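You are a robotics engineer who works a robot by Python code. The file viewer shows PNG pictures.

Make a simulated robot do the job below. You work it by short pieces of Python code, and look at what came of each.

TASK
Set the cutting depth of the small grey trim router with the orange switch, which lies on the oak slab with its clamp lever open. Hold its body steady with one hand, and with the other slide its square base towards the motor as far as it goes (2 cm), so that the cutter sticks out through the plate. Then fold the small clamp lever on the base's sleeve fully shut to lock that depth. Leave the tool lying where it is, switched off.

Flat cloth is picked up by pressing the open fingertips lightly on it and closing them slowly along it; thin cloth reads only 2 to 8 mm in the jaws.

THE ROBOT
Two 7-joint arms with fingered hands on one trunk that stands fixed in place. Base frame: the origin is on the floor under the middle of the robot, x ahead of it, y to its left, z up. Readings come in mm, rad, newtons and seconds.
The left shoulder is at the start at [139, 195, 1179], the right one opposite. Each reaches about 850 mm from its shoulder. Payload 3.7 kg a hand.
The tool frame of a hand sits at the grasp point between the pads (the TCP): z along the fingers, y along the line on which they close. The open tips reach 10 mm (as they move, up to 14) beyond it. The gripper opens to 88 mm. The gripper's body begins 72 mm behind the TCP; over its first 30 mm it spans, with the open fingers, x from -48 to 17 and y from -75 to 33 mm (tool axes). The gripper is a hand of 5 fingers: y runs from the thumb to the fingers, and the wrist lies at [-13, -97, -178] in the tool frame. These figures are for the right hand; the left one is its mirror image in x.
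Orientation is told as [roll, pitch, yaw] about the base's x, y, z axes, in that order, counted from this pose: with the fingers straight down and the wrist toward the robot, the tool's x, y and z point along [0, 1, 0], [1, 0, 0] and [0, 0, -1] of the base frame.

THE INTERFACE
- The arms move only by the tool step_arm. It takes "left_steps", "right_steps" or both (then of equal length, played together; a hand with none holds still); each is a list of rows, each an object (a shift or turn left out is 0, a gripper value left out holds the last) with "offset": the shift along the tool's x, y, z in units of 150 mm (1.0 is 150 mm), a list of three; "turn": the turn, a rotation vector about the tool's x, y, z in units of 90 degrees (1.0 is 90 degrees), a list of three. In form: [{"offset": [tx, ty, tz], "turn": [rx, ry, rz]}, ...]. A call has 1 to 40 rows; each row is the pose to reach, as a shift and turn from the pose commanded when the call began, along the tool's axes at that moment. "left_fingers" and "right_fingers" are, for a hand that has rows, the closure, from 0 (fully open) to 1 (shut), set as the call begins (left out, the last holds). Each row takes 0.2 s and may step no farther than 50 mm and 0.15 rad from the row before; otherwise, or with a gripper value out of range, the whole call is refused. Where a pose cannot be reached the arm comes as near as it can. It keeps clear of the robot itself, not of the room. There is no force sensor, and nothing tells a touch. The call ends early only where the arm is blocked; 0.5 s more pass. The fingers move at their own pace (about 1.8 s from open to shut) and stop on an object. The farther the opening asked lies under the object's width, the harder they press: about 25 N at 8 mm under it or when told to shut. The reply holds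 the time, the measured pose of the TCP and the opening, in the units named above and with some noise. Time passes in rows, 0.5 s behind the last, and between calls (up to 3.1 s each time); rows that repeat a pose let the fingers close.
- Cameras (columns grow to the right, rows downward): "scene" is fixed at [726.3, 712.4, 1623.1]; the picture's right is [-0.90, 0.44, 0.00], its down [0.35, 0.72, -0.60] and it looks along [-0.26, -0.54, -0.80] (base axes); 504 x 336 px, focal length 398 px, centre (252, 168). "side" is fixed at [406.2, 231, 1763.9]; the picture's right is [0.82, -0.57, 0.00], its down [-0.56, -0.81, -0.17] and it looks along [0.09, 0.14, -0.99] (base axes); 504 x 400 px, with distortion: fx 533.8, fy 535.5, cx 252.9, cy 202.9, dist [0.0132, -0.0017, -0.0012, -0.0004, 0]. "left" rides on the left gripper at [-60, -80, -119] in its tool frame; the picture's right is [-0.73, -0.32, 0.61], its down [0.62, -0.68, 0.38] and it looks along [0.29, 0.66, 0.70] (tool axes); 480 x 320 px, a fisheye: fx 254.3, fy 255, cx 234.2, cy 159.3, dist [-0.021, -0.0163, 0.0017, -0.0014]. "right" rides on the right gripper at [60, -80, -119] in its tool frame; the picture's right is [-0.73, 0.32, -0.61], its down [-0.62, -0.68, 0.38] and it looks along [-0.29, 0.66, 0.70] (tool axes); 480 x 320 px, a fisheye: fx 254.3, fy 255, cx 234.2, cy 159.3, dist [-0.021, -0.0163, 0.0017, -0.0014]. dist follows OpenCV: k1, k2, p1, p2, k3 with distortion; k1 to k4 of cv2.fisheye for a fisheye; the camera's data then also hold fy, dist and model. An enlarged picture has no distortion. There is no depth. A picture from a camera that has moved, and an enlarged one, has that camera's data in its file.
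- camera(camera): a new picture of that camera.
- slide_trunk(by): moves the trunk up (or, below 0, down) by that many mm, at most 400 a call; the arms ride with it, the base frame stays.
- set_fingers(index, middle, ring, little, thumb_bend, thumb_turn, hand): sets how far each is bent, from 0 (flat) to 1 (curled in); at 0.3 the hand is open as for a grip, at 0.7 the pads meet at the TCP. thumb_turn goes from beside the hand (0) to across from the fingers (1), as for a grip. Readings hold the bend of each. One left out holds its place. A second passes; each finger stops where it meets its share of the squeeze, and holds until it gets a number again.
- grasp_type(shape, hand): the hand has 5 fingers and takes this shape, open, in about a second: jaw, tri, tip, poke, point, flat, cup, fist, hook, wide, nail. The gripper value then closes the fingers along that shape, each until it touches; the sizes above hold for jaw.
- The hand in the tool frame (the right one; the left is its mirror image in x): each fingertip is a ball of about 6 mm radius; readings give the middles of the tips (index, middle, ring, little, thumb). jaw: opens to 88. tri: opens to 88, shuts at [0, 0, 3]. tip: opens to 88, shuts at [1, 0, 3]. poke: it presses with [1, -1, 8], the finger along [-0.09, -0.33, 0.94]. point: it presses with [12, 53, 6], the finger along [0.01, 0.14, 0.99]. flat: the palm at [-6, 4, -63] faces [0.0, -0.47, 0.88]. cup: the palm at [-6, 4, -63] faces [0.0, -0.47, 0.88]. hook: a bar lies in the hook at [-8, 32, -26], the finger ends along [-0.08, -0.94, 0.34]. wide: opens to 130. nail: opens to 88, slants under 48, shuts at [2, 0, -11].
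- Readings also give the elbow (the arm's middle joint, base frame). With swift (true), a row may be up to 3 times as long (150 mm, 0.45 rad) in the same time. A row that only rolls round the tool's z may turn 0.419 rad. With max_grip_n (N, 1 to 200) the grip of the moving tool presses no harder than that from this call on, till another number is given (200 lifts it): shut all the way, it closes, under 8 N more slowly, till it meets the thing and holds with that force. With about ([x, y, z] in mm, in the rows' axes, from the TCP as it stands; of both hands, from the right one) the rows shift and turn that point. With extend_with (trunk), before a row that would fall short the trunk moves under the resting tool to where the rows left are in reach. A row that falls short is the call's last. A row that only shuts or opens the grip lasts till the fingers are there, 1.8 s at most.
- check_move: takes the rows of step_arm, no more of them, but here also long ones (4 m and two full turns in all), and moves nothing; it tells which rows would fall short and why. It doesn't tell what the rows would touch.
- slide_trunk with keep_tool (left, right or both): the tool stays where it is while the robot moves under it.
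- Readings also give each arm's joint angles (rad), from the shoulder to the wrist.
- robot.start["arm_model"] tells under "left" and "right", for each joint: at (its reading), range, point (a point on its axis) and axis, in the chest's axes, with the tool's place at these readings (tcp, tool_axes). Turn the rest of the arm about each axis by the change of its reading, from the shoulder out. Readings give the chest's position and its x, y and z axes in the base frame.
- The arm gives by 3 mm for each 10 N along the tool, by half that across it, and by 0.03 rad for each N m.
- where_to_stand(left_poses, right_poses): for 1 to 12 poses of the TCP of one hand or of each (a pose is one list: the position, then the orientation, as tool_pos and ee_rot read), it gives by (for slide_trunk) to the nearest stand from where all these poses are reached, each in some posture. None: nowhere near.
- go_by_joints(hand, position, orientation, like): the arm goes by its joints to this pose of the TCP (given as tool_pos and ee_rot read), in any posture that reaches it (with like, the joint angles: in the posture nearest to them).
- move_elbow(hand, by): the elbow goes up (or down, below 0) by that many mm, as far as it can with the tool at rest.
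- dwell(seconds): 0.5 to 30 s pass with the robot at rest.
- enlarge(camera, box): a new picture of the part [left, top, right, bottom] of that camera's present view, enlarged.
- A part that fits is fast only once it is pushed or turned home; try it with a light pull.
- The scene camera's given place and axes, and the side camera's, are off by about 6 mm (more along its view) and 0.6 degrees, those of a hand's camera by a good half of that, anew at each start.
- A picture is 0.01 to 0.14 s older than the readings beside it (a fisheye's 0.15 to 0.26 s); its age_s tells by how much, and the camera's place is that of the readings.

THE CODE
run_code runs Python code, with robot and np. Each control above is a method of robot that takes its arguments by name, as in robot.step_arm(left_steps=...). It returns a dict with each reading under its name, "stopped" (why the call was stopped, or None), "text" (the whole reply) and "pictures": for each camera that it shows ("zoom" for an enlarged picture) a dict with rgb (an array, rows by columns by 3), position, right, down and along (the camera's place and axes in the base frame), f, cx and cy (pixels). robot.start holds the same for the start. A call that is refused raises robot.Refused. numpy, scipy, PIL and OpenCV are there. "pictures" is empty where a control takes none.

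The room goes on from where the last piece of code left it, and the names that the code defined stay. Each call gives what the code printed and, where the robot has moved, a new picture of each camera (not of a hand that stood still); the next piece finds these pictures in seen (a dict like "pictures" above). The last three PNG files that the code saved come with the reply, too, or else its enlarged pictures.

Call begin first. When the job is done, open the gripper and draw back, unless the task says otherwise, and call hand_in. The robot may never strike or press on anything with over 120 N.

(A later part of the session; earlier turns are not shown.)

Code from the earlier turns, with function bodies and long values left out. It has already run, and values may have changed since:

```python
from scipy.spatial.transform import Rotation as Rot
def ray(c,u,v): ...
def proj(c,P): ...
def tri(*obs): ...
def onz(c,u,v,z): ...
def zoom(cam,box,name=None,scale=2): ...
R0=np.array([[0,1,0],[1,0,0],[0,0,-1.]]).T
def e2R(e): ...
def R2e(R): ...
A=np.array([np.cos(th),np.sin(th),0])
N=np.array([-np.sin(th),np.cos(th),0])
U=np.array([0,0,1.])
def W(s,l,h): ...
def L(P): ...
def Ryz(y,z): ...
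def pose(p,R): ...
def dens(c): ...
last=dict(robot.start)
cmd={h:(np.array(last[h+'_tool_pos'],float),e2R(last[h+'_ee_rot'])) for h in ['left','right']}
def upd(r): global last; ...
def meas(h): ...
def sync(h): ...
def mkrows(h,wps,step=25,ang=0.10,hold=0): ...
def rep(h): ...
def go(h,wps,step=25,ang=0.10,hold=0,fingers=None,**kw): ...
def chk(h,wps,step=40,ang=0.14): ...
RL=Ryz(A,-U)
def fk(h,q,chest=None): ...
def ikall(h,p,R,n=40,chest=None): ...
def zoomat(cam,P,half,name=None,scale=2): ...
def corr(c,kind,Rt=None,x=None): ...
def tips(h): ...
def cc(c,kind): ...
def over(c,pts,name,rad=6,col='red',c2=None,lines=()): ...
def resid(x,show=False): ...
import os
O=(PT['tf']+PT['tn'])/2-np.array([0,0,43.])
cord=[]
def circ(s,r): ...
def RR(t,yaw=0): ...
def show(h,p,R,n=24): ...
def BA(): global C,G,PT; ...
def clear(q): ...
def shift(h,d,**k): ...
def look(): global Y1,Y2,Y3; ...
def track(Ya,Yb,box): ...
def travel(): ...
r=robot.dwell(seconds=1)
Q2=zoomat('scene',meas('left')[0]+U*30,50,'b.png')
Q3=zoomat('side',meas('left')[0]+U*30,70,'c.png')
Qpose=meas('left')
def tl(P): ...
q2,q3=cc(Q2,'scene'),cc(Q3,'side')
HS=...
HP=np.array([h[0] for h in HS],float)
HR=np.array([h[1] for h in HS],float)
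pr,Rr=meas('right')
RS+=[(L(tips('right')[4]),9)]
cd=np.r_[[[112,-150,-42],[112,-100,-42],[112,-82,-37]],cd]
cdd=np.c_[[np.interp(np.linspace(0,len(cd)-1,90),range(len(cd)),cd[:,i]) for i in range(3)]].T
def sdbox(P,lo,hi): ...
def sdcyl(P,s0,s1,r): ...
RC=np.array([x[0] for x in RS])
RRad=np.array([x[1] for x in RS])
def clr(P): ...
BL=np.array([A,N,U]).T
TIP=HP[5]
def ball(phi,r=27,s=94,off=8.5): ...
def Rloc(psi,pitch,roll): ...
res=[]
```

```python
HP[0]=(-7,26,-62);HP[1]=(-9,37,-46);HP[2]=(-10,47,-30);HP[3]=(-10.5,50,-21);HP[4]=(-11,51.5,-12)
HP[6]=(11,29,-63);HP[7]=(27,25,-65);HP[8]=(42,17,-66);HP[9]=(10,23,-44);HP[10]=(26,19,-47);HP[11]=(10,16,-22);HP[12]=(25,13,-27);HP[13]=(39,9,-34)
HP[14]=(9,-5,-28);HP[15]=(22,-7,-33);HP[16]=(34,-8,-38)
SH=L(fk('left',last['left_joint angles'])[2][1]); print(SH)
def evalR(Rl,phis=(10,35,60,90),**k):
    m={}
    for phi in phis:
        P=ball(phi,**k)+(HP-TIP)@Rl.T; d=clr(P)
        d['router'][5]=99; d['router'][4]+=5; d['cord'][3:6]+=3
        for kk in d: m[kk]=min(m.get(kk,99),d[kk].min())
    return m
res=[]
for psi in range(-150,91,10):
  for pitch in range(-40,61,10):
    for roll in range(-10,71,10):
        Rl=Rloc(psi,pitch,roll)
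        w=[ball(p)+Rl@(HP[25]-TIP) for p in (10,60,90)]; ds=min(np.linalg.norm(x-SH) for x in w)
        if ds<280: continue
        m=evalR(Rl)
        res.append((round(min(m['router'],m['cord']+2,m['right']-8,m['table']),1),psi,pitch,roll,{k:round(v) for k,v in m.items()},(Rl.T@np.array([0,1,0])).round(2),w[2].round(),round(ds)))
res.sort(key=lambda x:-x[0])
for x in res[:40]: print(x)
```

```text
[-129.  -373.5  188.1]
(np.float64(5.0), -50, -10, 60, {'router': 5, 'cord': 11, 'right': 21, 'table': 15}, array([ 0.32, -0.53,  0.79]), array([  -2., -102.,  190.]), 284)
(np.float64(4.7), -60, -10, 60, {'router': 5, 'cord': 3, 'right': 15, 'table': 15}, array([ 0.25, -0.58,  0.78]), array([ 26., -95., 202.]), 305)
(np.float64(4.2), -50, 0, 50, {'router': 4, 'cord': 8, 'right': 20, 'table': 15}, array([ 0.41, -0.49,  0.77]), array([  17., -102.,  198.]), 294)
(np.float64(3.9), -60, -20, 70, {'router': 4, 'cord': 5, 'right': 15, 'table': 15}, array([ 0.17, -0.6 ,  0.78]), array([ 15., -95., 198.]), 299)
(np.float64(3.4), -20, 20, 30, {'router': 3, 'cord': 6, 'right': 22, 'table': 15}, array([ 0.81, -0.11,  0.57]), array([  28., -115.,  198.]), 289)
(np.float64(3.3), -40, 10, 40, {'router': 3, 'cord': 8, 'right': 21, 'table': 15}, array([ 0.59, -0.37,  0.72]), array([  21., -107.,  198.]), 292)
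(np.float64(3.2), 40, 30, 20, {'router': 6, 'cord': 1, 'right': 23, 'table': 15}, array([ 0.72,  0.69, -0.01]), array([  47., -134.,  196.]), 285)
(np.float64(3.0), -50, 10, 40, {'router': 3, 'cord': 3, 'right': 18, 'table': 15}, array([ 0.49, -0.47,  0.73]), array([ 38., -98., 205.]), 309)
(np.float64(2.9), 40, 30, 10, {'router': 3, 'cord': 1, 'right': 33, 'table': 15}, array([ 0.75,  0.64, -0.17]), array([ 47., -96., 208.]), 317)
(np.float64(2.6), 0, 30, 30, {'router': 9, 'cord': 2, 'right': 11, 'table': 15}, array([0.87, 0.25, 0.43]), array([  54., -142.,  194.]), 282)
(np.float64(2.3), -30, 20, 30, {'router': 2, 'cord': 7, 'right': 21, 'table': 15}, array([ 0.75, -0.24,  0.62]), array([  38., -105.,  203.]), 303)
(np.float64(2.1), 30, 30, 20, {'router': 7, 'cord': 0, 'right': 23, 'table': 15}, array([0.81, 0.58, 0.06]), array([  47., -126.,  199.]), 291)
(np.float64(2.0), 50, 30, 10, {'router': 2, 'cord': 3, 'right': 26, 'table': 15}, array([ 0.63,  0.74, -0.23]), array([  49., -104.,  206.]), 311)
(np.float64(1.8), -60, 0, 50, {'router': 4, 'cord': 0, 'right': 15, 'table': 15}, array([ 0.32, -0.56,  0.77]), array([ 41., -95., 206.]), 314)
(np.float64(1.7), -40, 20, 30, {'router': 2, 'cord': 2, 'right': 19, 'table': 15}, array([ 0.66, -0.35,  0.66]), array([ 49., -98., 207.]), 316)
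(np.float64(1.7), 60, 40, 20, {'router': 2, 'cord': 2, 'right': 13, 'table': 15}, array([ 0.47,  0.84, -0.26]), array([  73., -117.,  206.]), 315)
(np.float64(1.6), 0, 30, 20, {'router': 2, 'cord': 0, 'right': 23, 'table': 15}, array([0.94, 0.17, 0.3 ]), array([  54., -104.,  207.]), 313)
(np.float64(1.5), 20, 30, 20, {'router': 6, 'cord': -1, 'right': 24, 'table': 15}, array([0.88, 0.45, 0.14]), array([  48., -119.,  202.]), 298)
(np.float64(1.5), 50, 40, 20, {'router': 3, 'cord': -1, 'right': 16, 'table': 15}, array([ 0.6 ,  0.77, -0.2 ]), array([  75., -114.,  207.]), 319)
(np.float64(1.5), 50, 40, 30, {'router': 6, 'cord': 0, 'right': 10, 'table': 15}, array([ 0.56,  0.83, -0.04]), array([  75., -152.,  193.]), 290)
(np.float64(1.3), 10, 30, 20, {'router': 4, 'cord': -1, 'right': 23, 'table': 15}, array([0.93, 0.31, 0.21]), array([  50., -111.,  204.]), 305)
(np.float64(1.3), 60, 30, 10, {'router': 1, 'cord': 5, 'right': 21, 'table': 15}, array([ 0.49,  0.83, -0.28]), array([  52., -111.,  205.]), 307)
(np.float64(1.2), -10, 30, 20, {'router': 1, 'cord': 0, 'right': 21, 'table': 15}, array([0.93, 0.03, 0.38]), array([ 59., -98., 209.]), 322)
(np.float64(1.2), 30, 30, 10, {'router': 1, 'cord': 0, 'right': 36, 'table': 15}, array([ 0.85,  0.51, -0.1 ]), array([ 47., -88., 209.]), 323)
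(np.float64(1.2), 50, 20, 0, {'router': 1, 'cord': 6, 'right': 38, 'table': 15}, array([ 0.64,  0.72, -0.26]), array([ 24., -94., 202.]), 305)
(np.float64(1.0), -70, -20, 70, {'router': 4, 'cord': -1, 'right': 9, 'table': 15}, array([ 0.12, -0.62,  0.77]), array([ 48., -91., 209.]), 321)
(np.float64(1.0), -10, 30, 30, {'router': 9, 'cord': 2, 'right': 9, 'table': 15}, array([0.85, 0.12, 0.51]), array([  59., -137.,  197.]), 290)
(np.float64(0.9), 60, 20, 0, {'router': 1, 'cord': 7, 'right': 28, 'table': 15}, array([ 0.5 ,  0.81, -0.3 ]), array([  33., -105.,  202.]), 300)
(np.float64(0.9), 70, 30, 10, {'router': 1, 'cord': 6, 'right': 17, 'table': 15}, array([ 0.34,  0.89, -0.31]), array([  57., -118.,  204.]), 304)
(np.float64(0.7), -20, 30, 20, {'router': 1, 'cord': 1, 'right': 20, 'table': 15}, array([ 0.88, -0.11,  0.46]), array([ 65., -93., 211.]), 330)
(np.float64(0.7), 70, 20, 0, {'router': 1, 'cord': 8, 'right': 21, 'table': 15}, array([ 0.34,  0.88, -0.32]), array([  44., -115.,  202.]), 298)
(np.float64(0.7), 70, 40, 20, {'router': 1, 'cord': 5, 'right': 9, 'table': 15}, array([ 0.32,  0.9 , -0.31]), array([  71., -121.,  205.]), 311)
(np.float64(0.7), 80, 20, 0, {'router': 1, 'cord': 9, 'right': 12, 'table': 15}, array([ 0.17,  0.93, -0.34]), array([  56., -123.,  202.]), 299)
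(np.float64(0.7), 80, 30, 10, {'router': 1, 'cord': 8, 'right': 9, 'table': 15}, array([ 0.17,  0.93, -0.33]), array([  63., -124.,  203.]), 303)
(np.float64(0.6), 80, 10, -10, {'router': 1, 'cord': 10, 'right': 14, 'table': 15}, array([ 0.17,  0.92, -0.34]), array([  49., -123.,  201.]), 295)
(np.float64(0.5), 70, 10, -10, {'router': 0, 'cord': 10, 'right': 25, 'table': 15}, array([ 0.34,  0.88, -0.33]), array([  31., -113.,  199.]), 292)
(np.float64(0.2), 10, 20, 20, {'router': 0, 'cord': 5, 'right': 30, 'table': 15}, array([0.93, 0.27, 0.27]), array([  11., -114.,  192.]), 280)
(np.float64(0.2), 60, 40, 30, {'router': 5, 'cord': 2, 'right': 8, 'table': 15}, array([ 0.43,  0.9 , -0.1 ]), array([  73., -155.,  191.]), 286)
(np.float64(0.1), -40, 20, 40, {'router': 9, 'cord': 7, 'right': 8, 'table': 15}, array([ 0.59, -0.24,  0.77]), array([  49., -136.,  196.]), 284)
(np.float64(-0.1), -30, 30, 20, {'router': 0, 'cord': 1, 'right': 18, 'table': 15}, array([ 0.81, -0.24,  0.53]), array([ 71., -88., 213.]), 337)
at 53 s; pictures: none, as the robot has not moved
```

```python
def detail(Rl,phi,**k):
    P=ball(phi,**k)+(HP-TIP)@Rl.T; d=clr(P); d['router'][5]=99
    return {kk:(round(v.min(),1),int(v.argmin())) for kk,v in d.items()}, round(np.linalg.norm(P[25]-SH)), (Rl[:,2]).round(2)
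for o in [(-50,-10,60),(-50,-10,55),(-45,-5,55),(-55,-15,65),(-40,0,50)]:
    print(o)
    for phi in (10,50,90): print('  ',phi,detail(Rloc(*o),phi))
for o in [(-45,-5,30),(-45,-5,40)]:
    print(o)
    for phi in (10,50): print('  ',phi,detail(Rloc(*o),phi))
def lpose(b,o):
    R=BL@Rloc(*o); return W(*b)-R@TIP,R
show('left',*lpose(ball(90),(-50,-10,60)),16)
```

```text
(-50, -10, 60)
   10 ({'router': (np.float64(33.8), 19), 'cord': (np.float64(16.7), 5), 'right': (np.float64(20.6), 7), 'table': (np.float64(45.7), 5)}, 284, array([ 0.11,  0.79, -0.61]))
   50 ({'router': (np.float64(23.2), 18), 'cord': (np.float64(9.3), 5), 'right': (np.float64(24.9), 7), 'table': (np.float64(26.8), 5)}, 286, array([ 0.11,  0.79, -0.61]))
   90 ({'router': (np.float64(5.0), 11), 'cord': (np.float64(8.2), 4), 'right': (np.float64(39.5), 22), 'table': (np.float64(15.0), 5)}, 299, array([ 0.11,  0.79, -0.61]))
(-50, -10, 55)
   10 ({'router': (np.float64(31.7), 19), 'cord': (np.float64(16.7), 5), 'right': (np.float64(26.4), 6), 'table': (np.float64(45.7), 5)}, 300, array([ 0.11,  0.73, -0.67]))
   50 ({'router': (np.float64(19.8), 18), 'cord': (np.float64(9.3), 5), 'right': (np.float64(30.2), 7), 'table': (np.float64(26.8), 5)}, 303, array([ 0.11,  0.73, -0.67]))
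   90 ({'router': (np.float64(1.3), 11), 'cord': (np.float64(8.3), 4), 'right': (np.float64(46.1), 13), 'table': (np.float64(15.0), 5)}, 316, array([ 0.11,  0.73, -0.67]))
(-45, -5, 55)
   10 ({'router': (np.float64(33.4), 19), 'cord': (np.float64(16.7), 5), 'right': (np.float64(23.1), 7), 'table': (np.float64(45.7), 5)}, 278, array([ 0.06,  0.78, -0.62]))
   50 ({'router': (np.float64(22.9), 18), 'cord': (np.float64(9.3), 5), 'right': (np.float64(27.1), 7), 'table': (np.float64(26.8), 5)}, 280, array([ 0.06,  0.78, -0.62]))
   90 ({'router': (np.float64(4.6), 11), 'cord': (np.float64(7.7), 4), 'right': (np.float64(41.5), 22), 'table': (np.float64(15.0), 5)}, 294, array([ 0.06,  0.78, -0.62]))
(-55, -15, 65)
   10 ({'router': (np.float64(35.3), 19), 'cord': (np.float64(16.7), 5), 'right': (np.float64(18.0), 7), 'table': (np.float64(45.7), 5)}, 291, array([ 0.15,  0.79, -0.6 ]))
   50 ({'router': (np.float64(22.6), 20), 'cord': (np.float64(9.3), 5), 'right': (np.float64(22.6), 7), 'table': (np.float64(26.8), 5)}, 293, array([ 0.15,  0.79, -0.6 ]))
   90 ({'router': (np.float64(5.1), 20), 'cord': (np.float64(7.9), 12), 'right': (np.float64(36.8), 22), 'table': (np.float64(15.0), 5)}, 306, array([ 0.15,  0.79, -0.6 ]))
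(-40, 0, 50)
   10 ({'router': (np.float64(34.2), 19), 'cord': (np.float64(16.7), 5), 'right': (np.float64(23.4), 6), 'table': (np.float64(45.7), 5)}, 274, array([ 0.  ,  0.77, -0.64]))
   50 ({'router': (np.float64(23.6), 11), 'cord': (np.float64(9.3), 5), 'right': (np.float64(29.2), 7), 'table': (np.float64(26.8), 5)}, 276, array([ 0.  ,  0.77, -0.64]))
   90 ({'router': (np.float64(4.3), 11), 'cord': (np.float64(7.1), 4), 'right': (np.float64(43.0), 22), 'table': (np.float64(15.0), 5)}, 290, array([ 0.  ,  0.77, -0.64]))
(-45, -5, 30)
   10 ({'router': (np.float64(21.3), 11), 'cord': (np.float64(16.7), 5), 'right': (np.float64(46.7), 6), 'table': (np.float64(45.7), 5)}, 362, array([ 0.06,  0.44, -0.89]))
   50 ({'router': (np.float64(4.6), 11), 'cord': (np.float64(8.1), 13), 'right': (np.float64(50.4), 8), 'table': (np.float64(26.8), 5)}, 365, array([ 0.06,  0.44, -0.89]))
(-45, -5, 40)
   10 ({'router': (np.float64(27.4), 19), 'cord': (np.float64(16.7), 5), 'right': (np.float64(36.3), 6), 'table': (np.float64(45.7), 5)}, 328, array([ 0.06,  0.59, -0.8 ]))
   50 ({'router': (np.float64(12.6), 11), 'cord': (np.float64(9.3), 5), 'right': (np.float64(42.1), 6), 'table': (np.float64(26.8), 5)}, 331, array([ 0.06,  0.59, -0.8 ]))
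   [-0.03  1.32  0.78  2.36  1.12 -1.32 -1.01] [ 202.  522. 1012.] [ 464.  371. 1074.]
   [-0.13  1.35  0.86  2.36  1.13 -1.29 -1.  ] [ 201.  524. 1022.] [ 464.  371. 1074.]
   [-0.26  1.37  0.97  2.36 -2.01  1.26  2.16] [ 200.  525. 1033.] [ 464.  371. 1074.]
   [-0.37  1.38  1.07  2.36  1.14 -1.23 -0.97] [ 199.  526. 1041.] [ 464.  371. 1074.]
   [-0.94  1.41  1.58  2.36  1.16 -1.13 -0.92] [ 198.  528. 1073.] [ 464.  371. 1074.]
   [-1.11  1.4   1.73  2.36  1.16 -1.1  -0.9 ] [ 198.  527. 1083.] [ 464.  371. 1074.]
   [ 2.86 -0.28  2.15  2.36  1.98  1.11 -0.67] [ 492.  125. 1259.] [ 464.  371. 1074.]
   [ 0.66  2.24 -0.44  2.36  1.07 -0.46 -0.47] [ 244.  463. 1270.] [ 464.  371. 1074.]
   [ 0.6   2.32 -0.44  2.36  0.99 -0.38 -0.35] [ 257.  446. 1290.] [ 464.  371. 1074.]
   [ 0.48  2.51 -0.47  2.36 -2.59  0.22 -2.96] [ 288.  403. 1326.] [ 464.  371. 1074.]
   [ 0.45  2.56 -0.48  2.36  0.29 -0.2   0.46] [ 299.  388. 1334.] [ 464.  371. 1074.]
at 53 s; pictures: none, as the robot has not moved
```

```python
def pathclr(wps):
    pp,RRr=cmd['left']; m={}
    for p,R in wps:
        rv=Rot.from_matrix(RRr.T@R).as_rotvec()
        for t in np.linspace(0,1,12):
            Ri=RRr@Rot.from_rotvec(rv*t).as_matrix(); pi=pp+(p-pp)*t
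            P=(pi+HP@Ri.T-O)@BL; d=clr(P); d['router'][5]+=0
            for k in d: m[k]=min(m.get(k,99),round(d[k].min(),1))
        pp,RRr=p,R
    print(m)
def oo(phi): return (-48,-8,35+27*np.clip((phi-10)/80,0,1))
wps=[lpose(np.array([80,-62,115.]),oo(10)),lpose(ball(10,r=28)+np.array([0,0,25]),oo(10))]
pathclr(wps)
chk('left',wps+[lpose(ball(p,r=28),oo(p)) for p in (10,30,50,70,90,100)])
go('left',wps[:1],step=15,ang=.08)
print(clear(last['left_joint angles']))
```

```text
{'router': np.float64(37.5), 'cord': np.float64(28.0), 'right': np.float64(39.0), 'table': np.float64(70.5)}
16 every row is in reach
left fingertips at the last pose, as now bent (base frame): [[575.0, 376.0, 865.0], [548.0, 384.0, 937.0], [556.0, 381.0, 949.0], [562.0, 378.0, 957.0], [553.0, 380.0, 891.0]]
left L [ 54.1 -19.8 134.8] err [ 0.2  0.1 -1.2] rot err [0.1 0.1 0.2] w 80.5 elbow [222.3, 529.8, 1077.2] q [-0.606, 1.478, 1.712, 2.054, 1.831, -1.51, -1.051]
(array([145., 122., 132., 211., 143., 180., 227.]), array([ 220.,  529., 1077.]), array([ 312.,  519., 1123.]), array([ 484.,  439., 1210.]))
at 56 s; pictures: scene, left, side
```

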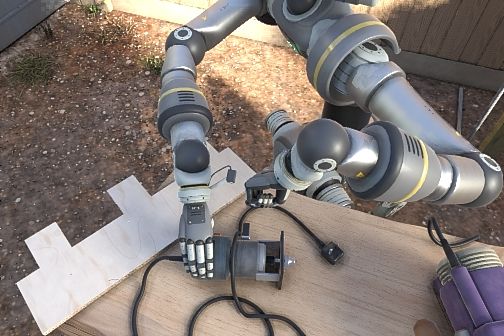

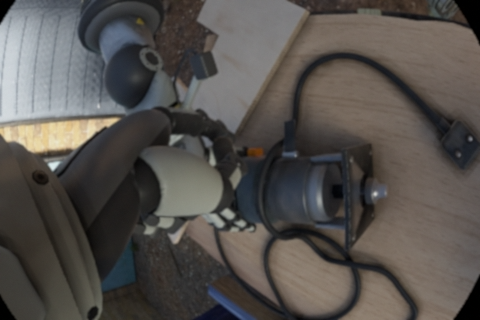

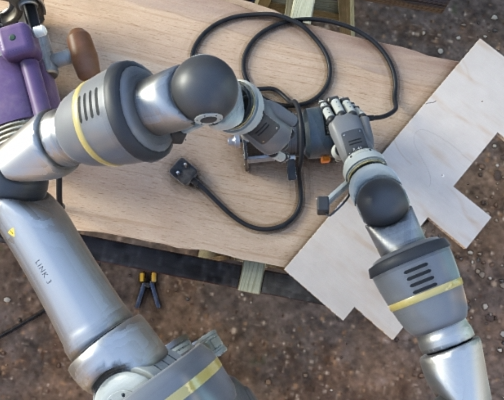

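```python
go('left',[wps[1],lpose(ball(10,r=28)+np.array([0,0,10]),oo(10))],step=12,hold=1)
print(clear(last['left_joint angles']), L(tips('left')[0]))
def look2():
    global Y1,Y2,Y3,Y4
    Y1=zoom('right',[0,60,150,210],'a.png')
    Y2=zoom('scene',[215,200,285,270],'b.png')
    Y4=zoomat('left',W(95,-55,0),60,'c.png')
look2()
```

```text
left L [ 67.3 -29.1  41.6] err [-0.6 -1.6 -2.9] rot err [-0.1  0.2  0.3] w 80.5 elbow [204.9, 530.7, 1070.2] q [-0.768, 1.429, 1.545, 2.149, 1.688, -1.22, -1.058]
(array([131., 103., 108., 205., 124., 164., 219.]), array([ 204.,  528., 1071.]), array([ 305.,  513., 1087.]), array([ 492.,  425., 1116.])) [ 93.5 -71.1  20.6]
at 58 s; pictures: scene, left, side, a.png, b.png, c.png
```

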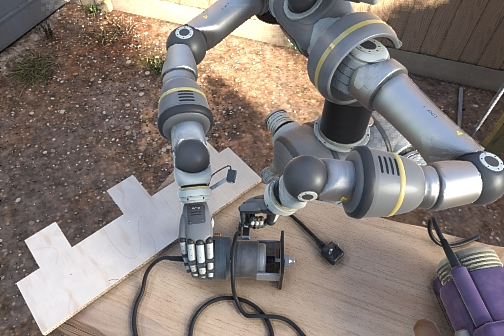

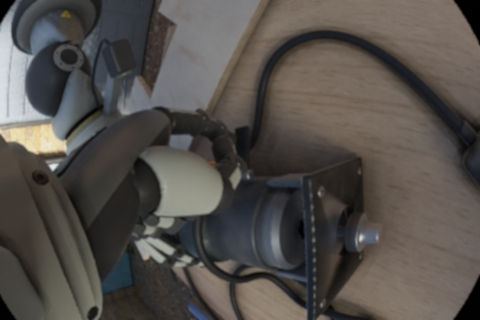

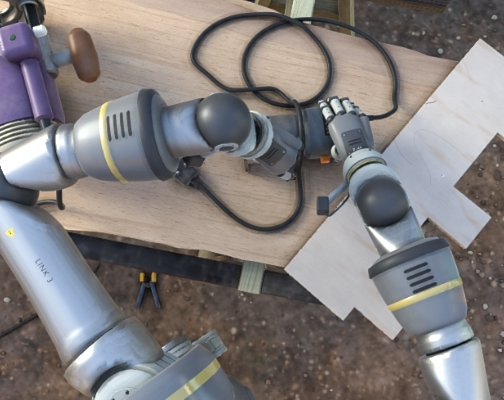

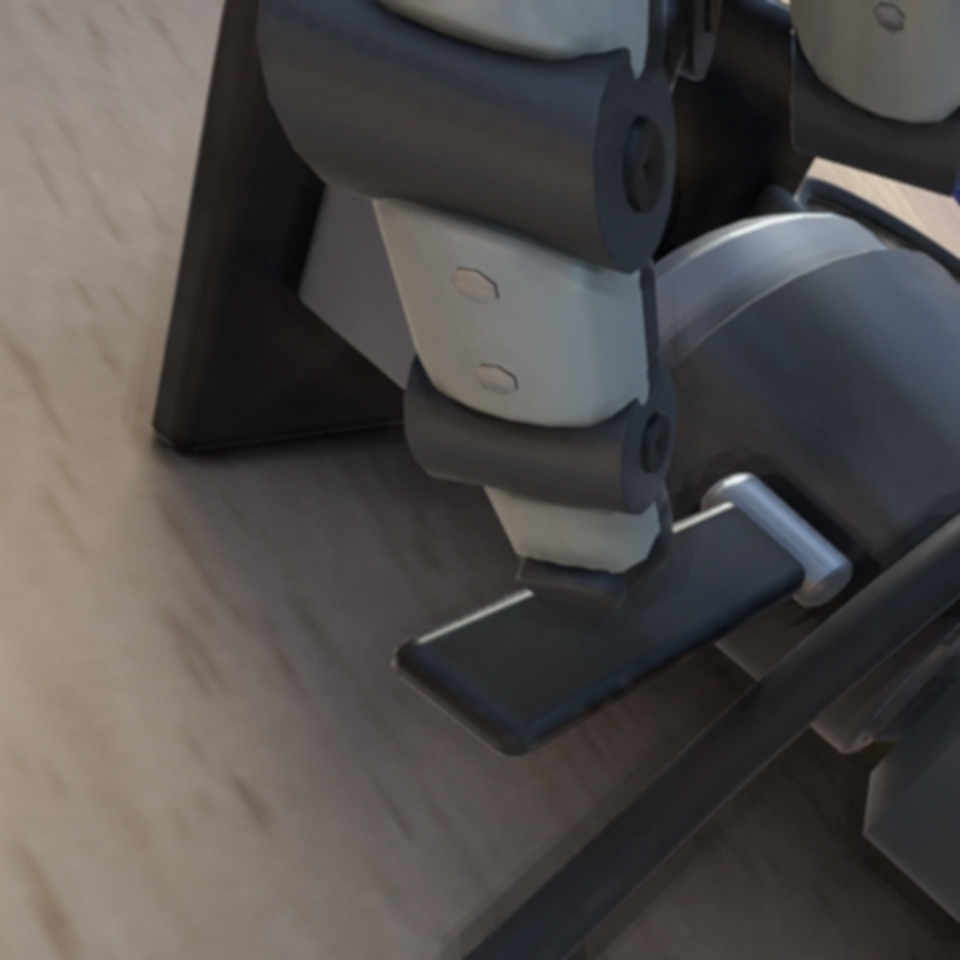

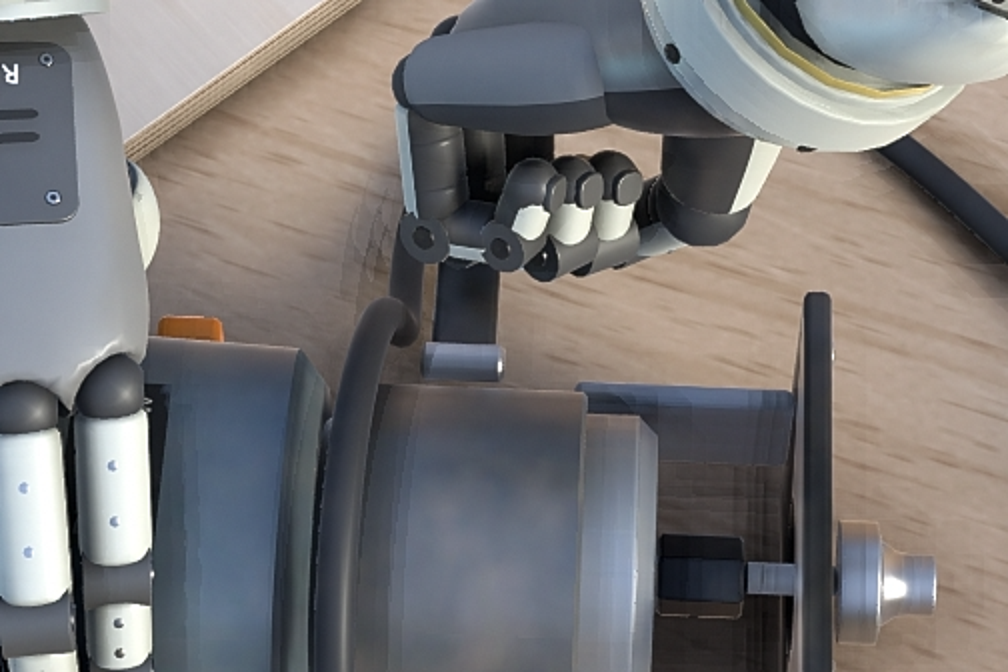

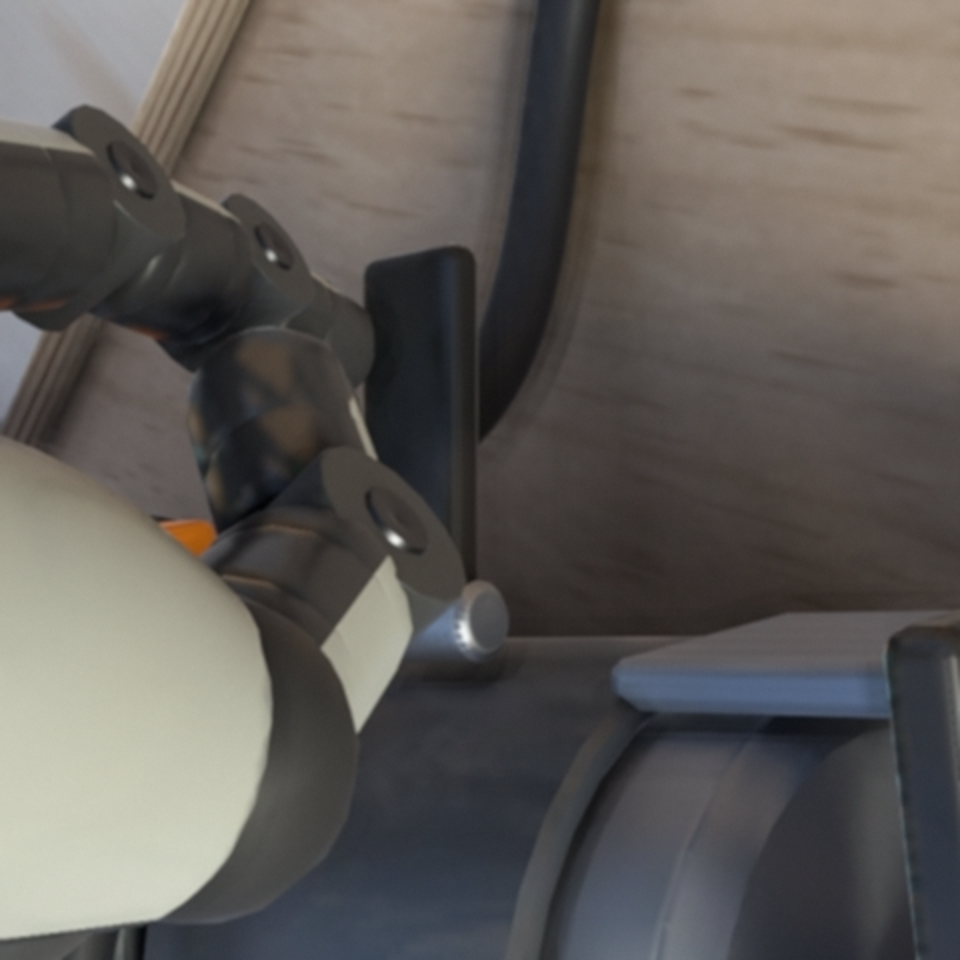

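```python
y1,y4,y2=cc(Y1,'right'),cc(Y4,'left'),cc(Y2,'scene')
for n,a,b in [('tip',(605,545),(338,347)),('lp',(400,660),(464,254)),('lm',(515,738),(374,272)),('hp',(722,492),(487,618))]:
    P,e=tri((y1,*a),(y4,*b)); print(n,L(P),e)
print(L(tri((y1,722,492),(y4,487,618),(y2,503,362))[0]), L(tri((y1,828,585),(y2,424,359))[0]))
T=tips('left')
over(y1,T[:1],'a.png',lines=[[W(90.3,-40.5,10),W(90.3,-77,3),W(103,-77,3),W(103,-40.5,10)]])
over(y4,T[:1],'b.png',lines=[[W(90.3,-40.5,10),W(90.3,-77,3),W(103,-77,3),W(103,-40.5,10)]])
os.remove('c.png')
```

```text
tip [ 94.4 -68.1  20.5] [1.1, 1.1]
lp [ 90.4 -76.8   4.8] [0.1, 0.1]
lm [101.8 -76.6   6.1] [0.1, 0.1]
hp [ 87.3 -41.3  11.2] [0.4, 0.4]
[ 87.6 -40.9  10.7] [104.3 -40.1  10.9]
at 58 s; pictures: a.png, b.png
```

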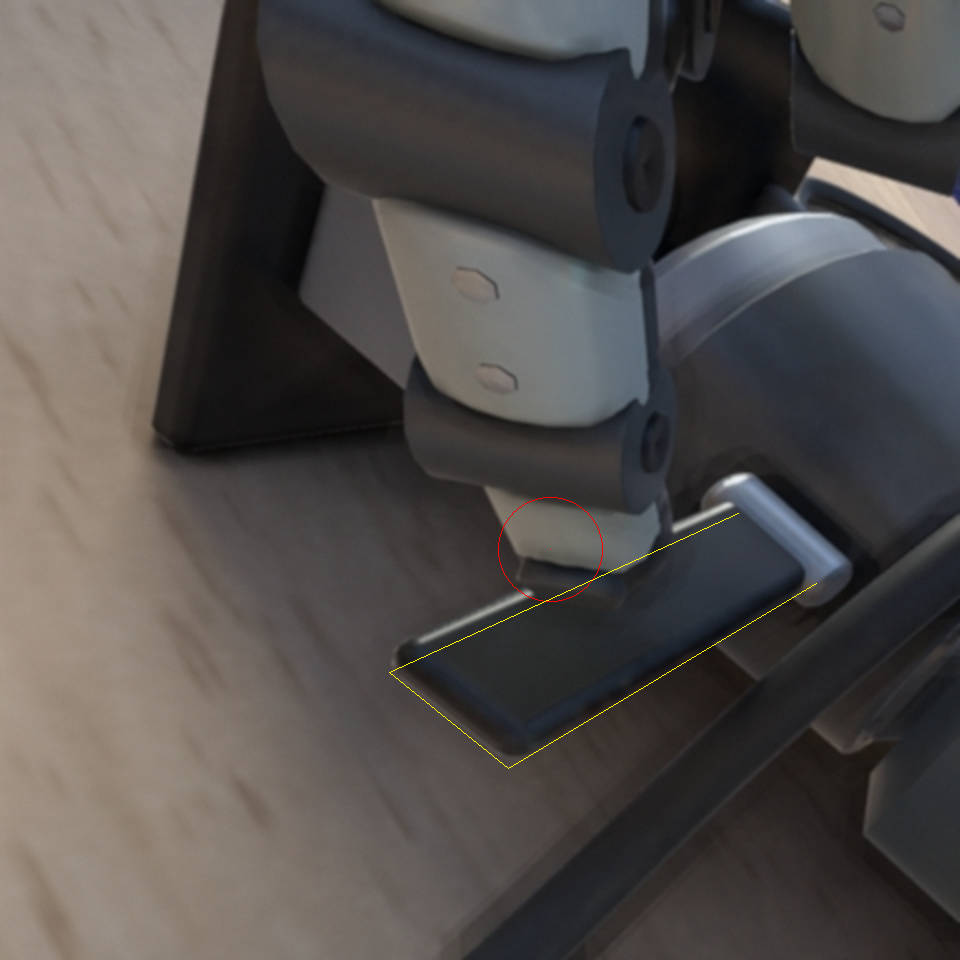

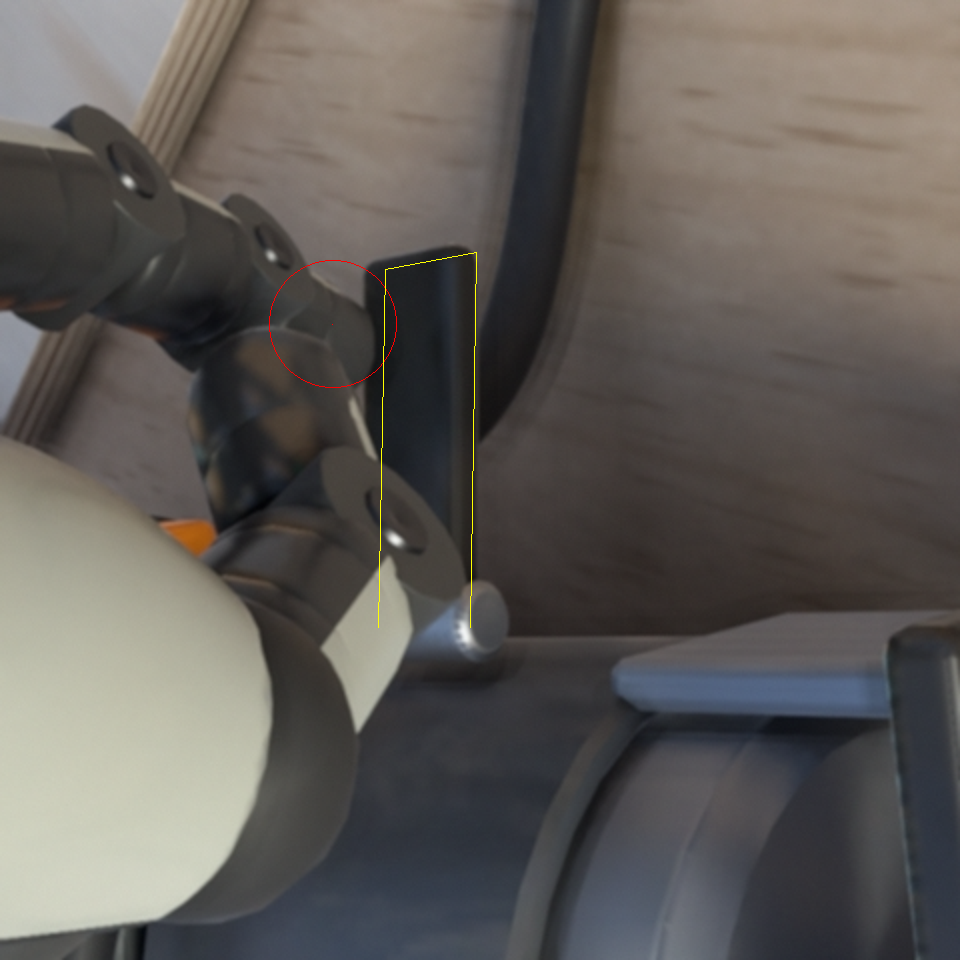

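```python
OFF=np.array([0,1.0,2.5])
def arc(phis,r=26,s=96): return [lpose(ball(p,r=r,s=s)+OFF,oo(p)) for p in phis]
go('left',arc([2,10,15,20,25,30,35,40]),step=3,hold=1)
print(clear(last['left_joint angles']), L(tips('left')[0]), ball(40,26,96).round(1), last['left_bend'],last['left_fingertips'][0]); rep('right')
look2()
```

```text
left L [ 70.9 -27.6  28.8] err [ 1.  -0.4 -1.6] rot err [-0.2  0.  -0. ] w 80.5 elbow [204.0, 528.1, 1070.2] q [-0.787, 1.421, 1.506, 2.26, 1.45, -1.171, -0.969]
(array([133., 103., 104., 210., 125., 164., 226.]), array([ 202.,  528., 1070.]), array([ 301.,  503., 1080.]), array([ 479.,  395., 1097.])) [ 97.7 -65.7   0.9] [ 96.  -65.9  -0.2] [0.29, 1.0, 1.0, 1.0, 0.98, 0.87] [-11.3, 53.1, 0.2]
right L [170.1   0.9  -1. ] err [ 1.8 -0.2  3.8] rot err [-0.2  0.2 -0.5] w 80.6 elbow [526.1, -62.2, 1051.7] q [2.128, -0.323, -1.696, 1.009, -1.768, 0.433, -2.908]
at 61 s; pictures: scene, left, side, a.png, b.png, c.png
```

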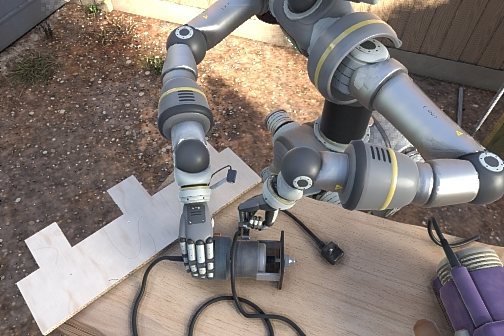

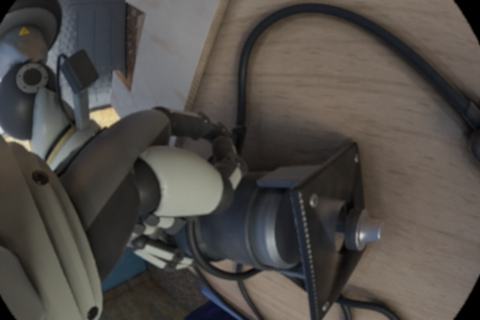

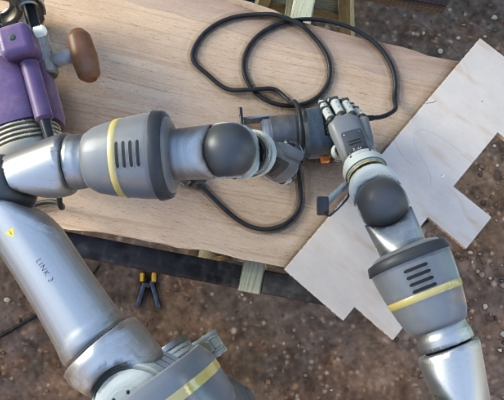

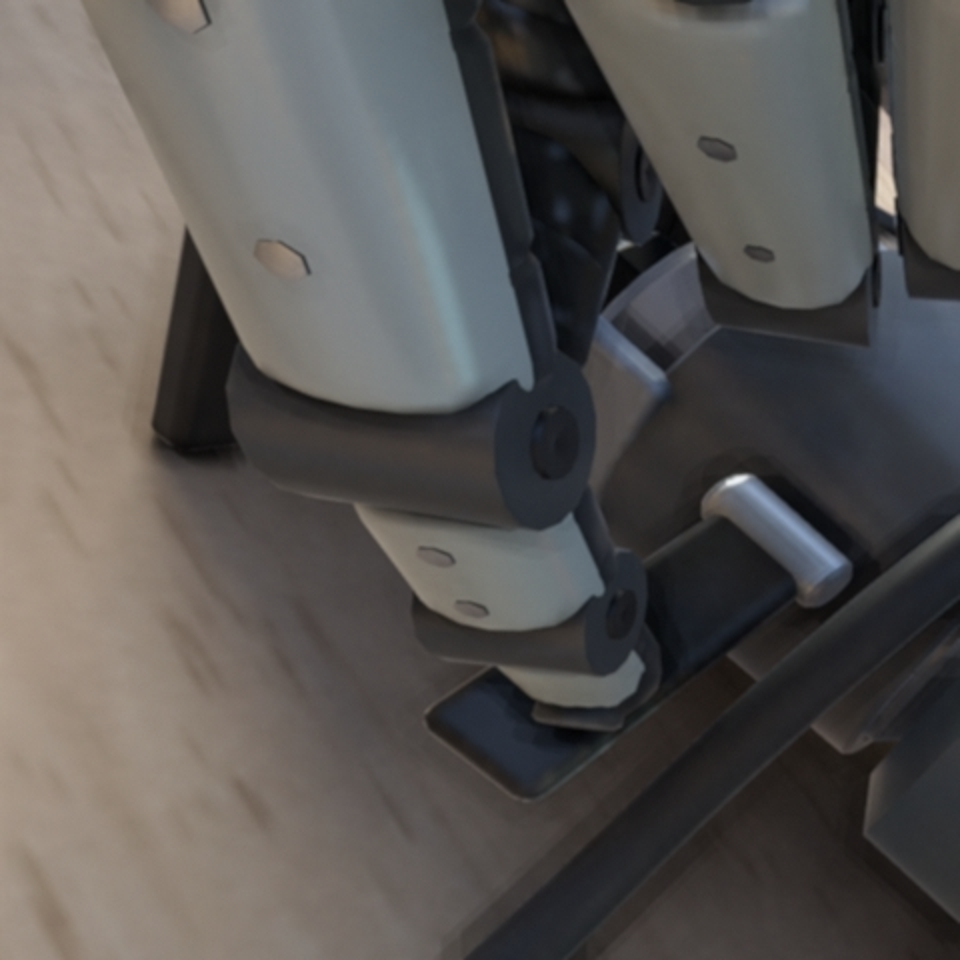

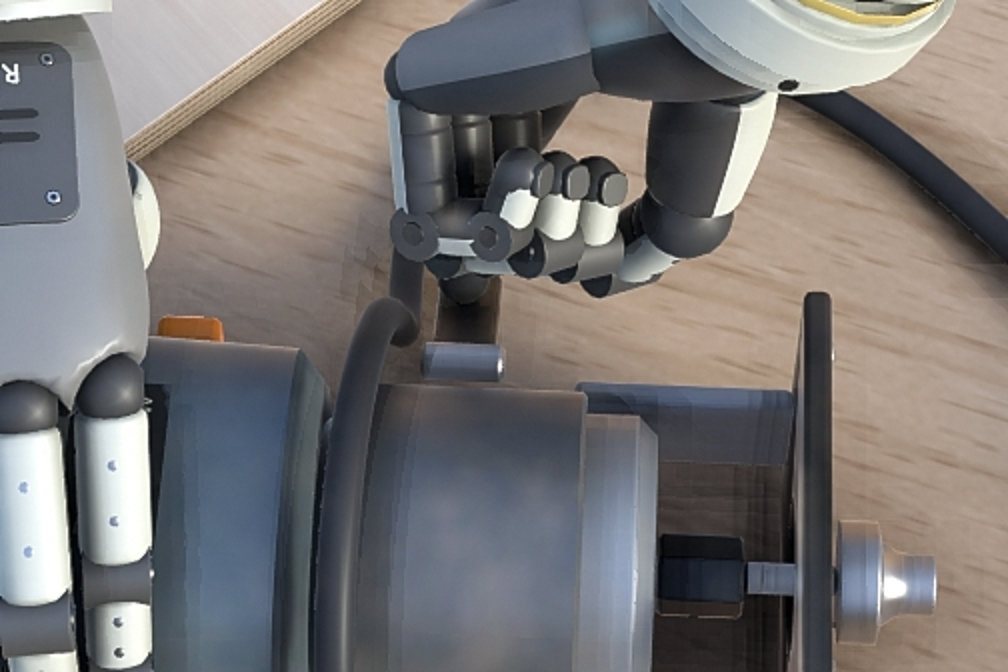

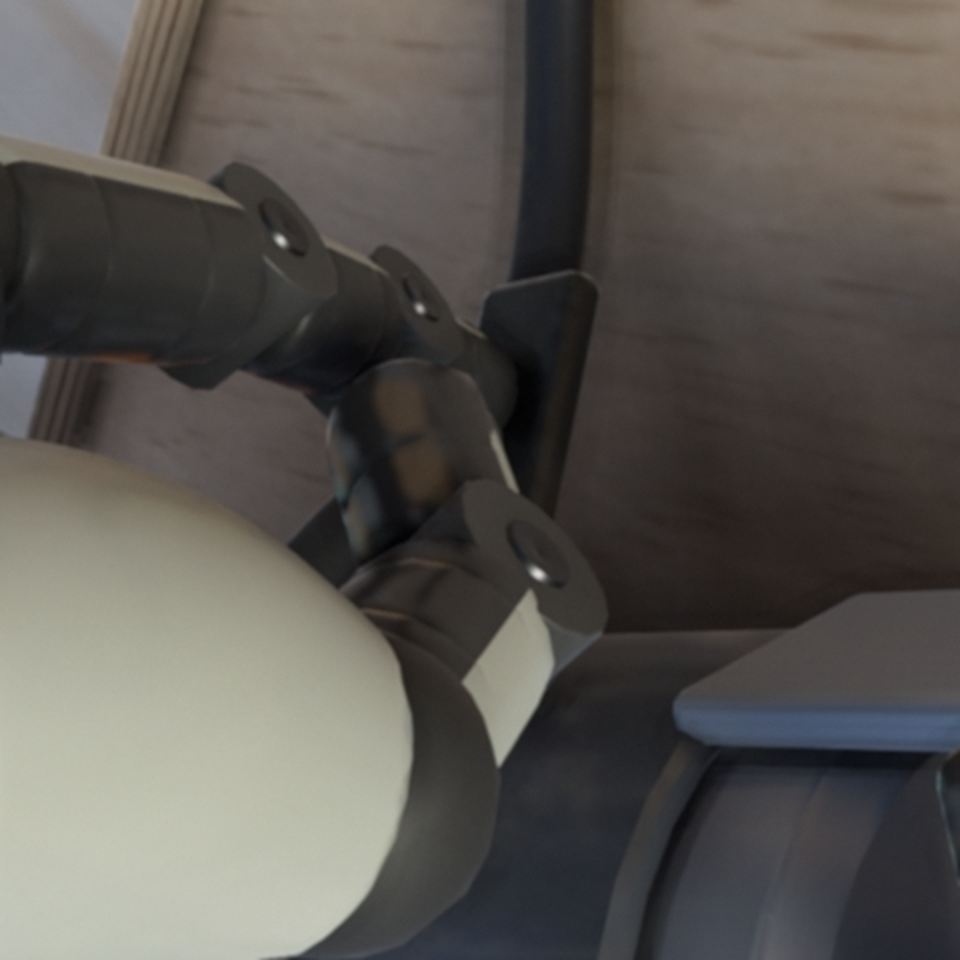

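```python
def levang(c,uv,s):
    o,d=ray(c,*uv); t=(s-(o-O)@A)/(d@A); q=L(o+d*t); v=q[1:]-np.array([-40.7,10.8])
    return q,round(np.degrees(np.arctan2(-v[1],-v[0])),1),round(np.linalg.norm(v),1)
y1=cc(Y1,'right'); print(levang(y1,(428,718),90),levang(y1,(528,793),102.5))
go('left',arc([45,50,55,60,65,70,75],r=27,s=95),step=3,hold=1)
print(clear(last['left_joint angles']), L(tips('left')[0]), ball(75,27,95).round(1), last['left_bend'],last['left_fingertips'][0]); rep('right')
look2()
```

```text
(array([ 90. , -70.7,  -9.9]), np.float64(34.6), np.float64(36.4)) (array([102.5, -71.5,  -7.9]), np.float64(31.3), np.float64(36.0))
left L [ 70.2 -23.7  24.2] err [ 1.3 -0.2  0.4] rot err [-0.4  0.1 -0.2] w 80.5 elbow [199.1, 529.9, 1065.6] q [-0.782, 1.405, 1.456, 2.375, 1.176, -1.171, -0.878]
(array([135., 102., 100., 214., 125., 164., 231.]), array([ 199.,  527., 1066.]), array([ 296.,  493., 1071.]), array([ 463.,  368., 1080.])) [ 96.6 -56.6 -11. ] [ 95.  -55.7 -13.9] [0.28, 1.0, 1.0, 1.0, 0.98, 0.87] [-12.1, 53.5, -0.5]
right L [169.9   0.2  -0.5] err [ 1.6 -0.9  4.3] rot err [-0.2  0.1 -0.5] w 80.6 elbow [527.0, -60.7, 1051.1] q [2.143, -0.321, -1.696, 1.023, -1.782, 0.438, -2.887]
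at 63 s; pictures: scene, left, side, a.png, b.png, c.png
```

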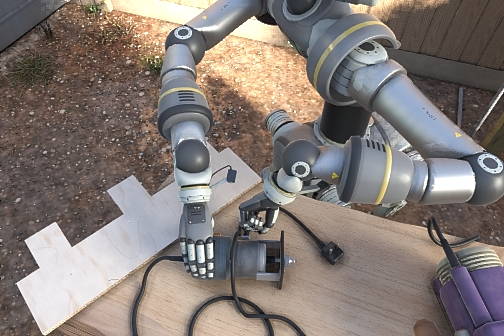

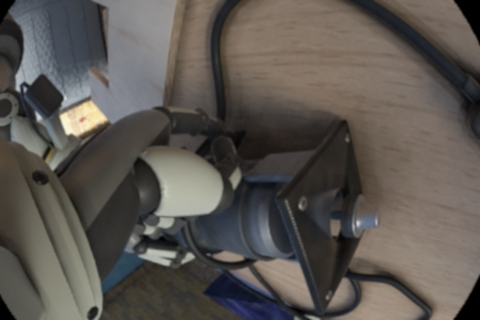

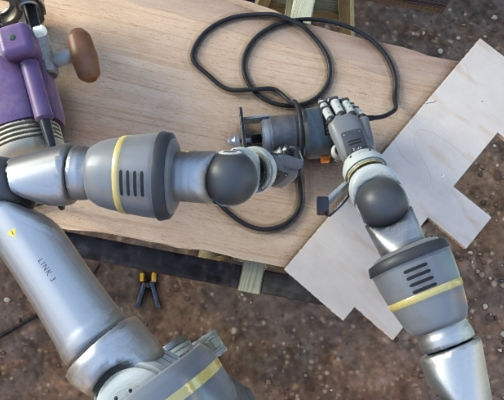

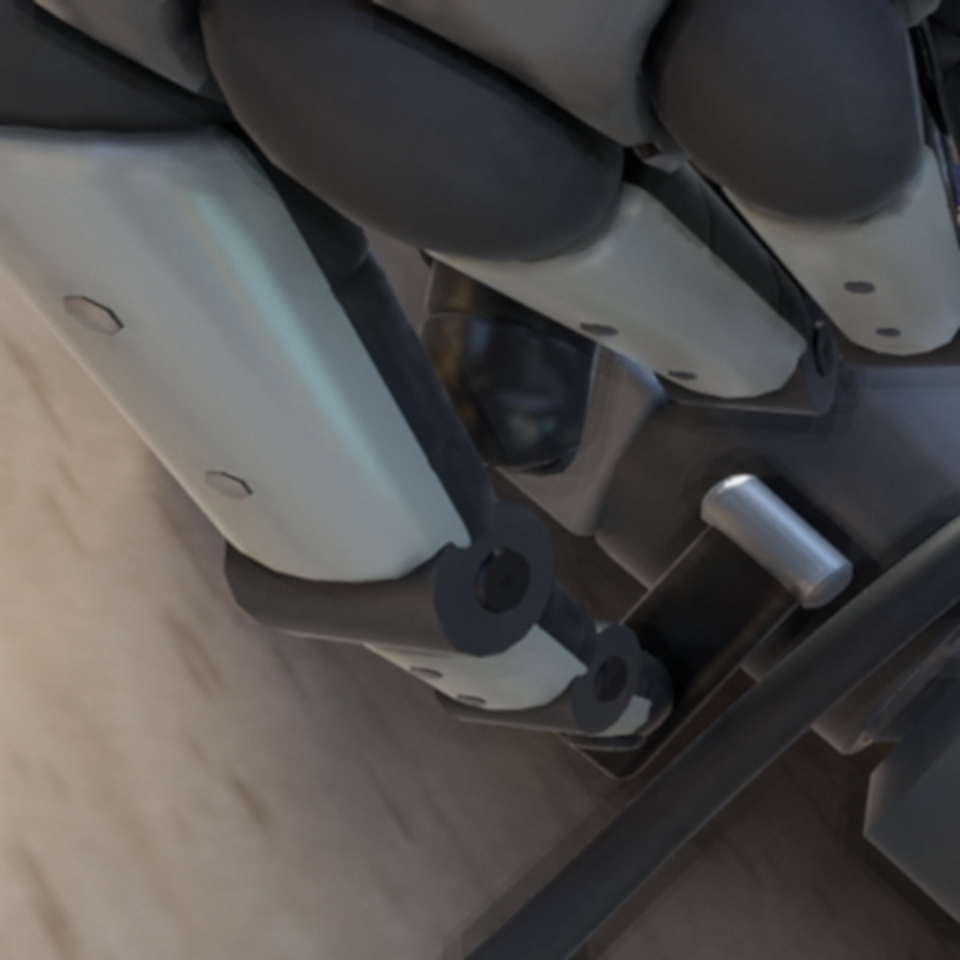

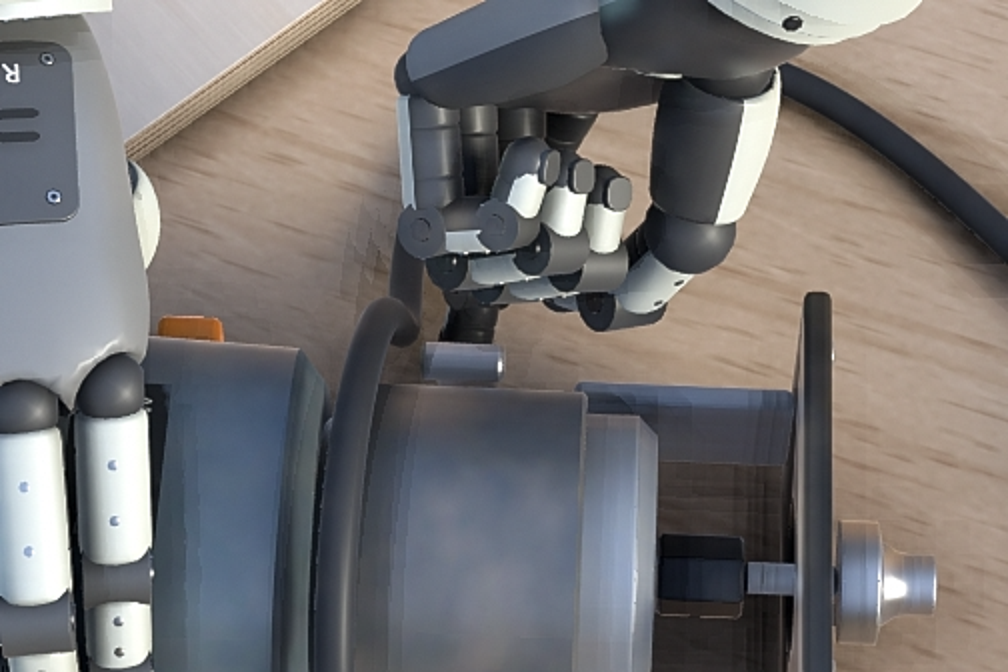

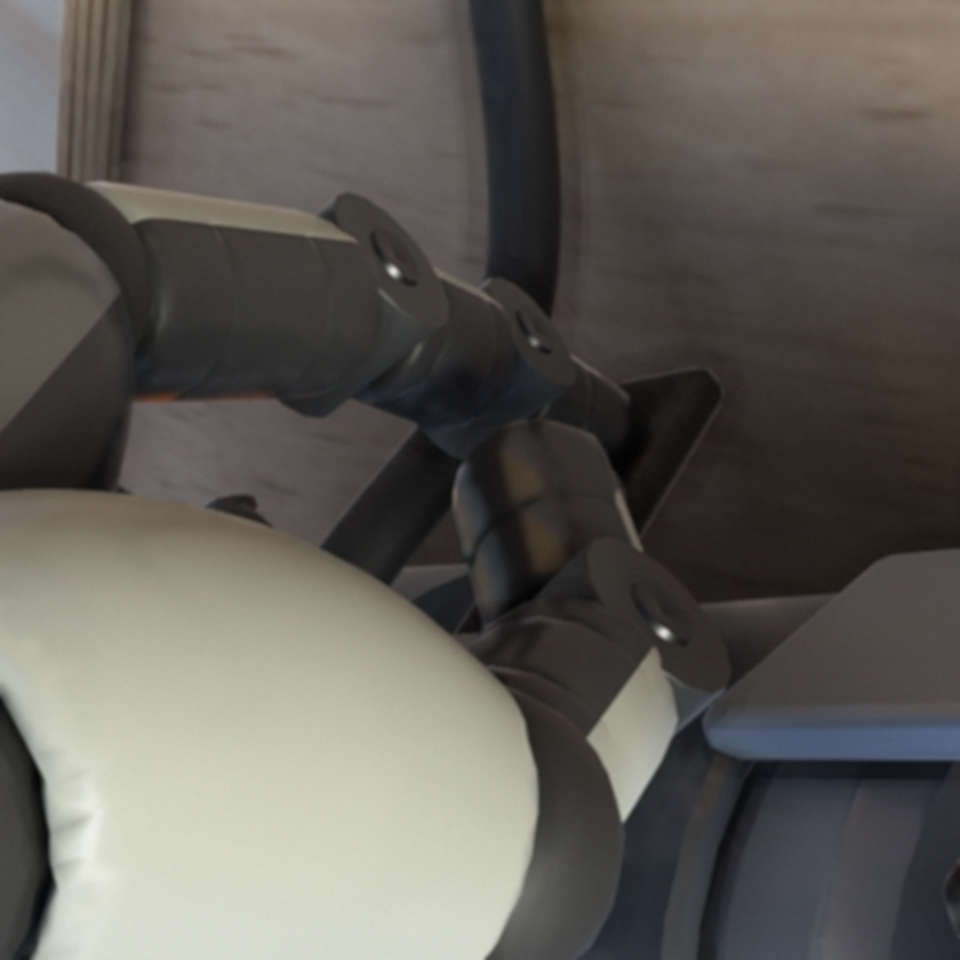

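```python
y1=cc(Y1,'right'); y4=cc(Y4,'left'); print(levang(y1,(622,772),102.5),levang(y4,(712,380),90))
OFF=np.array([0,1.0,0.5])
def oo(phi): return (-48,-8,min(35+27*max(phi-10,0)/80,65))
w=arc([80,85,90,95],r=27,s=95); pathclr(w)
go('left',w,step=2,hold=1)
print(clear(last['left_joint angles']), L(tips('left')[0]), ball(95,27,95).round(1), last['left_bend'],last['left_fingertips'][0]); rep('right')
look2()
```

```text
(array([102.5, -55.8, -20.1]), np.float64(64.0), np.float64(34.4)) (array([ 90. , -53.2, -24.1]), np.float64(70.3), np.float64(37.1))
{'router': np.float64(5.9), 'cord': np.float64(7.0), 'right': np.float64(34.6), 'table': np.float64(14.9)}
left L [ 69.6 -21.6  21.5] err [ 0.7 -2.8  0. ] rot err [-0.4  0.1 -0.3] w 0.2 elbow [197.7, 529.5, 1062.0] q [-0.799, 1.408, 1.422, 2.424, 1.004, -1.175, -0.824]
(array([136., 102.,  98., 216., 125., 164., 232.]), array([ 200.,  527., 1066.]), array([ 295.,  488., 1066.]), array([ 456.,  354., 1068.])) [ 96.3 -49.6 -17.3] [ 95.  -46.6 -17.6] [0.28, 1.0, 1.0, 1.0, 0.98, 0.87] [-11.8, 53.5, 0.0]
right L [ 1.698e+02  1.000e-01 -5.000e-01] err [ 1.5 -1.   4.3] rot err [-0.2  0.2 -0.5] w 80.7 elbow [527.0, -60.7, 1051.1] q [2.143, -0.321, -1.695, 1.023, -1.78, 0.438, -2.889]
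at 64 s; pictures: scene, left, side, a.png, b.png, c.png
```

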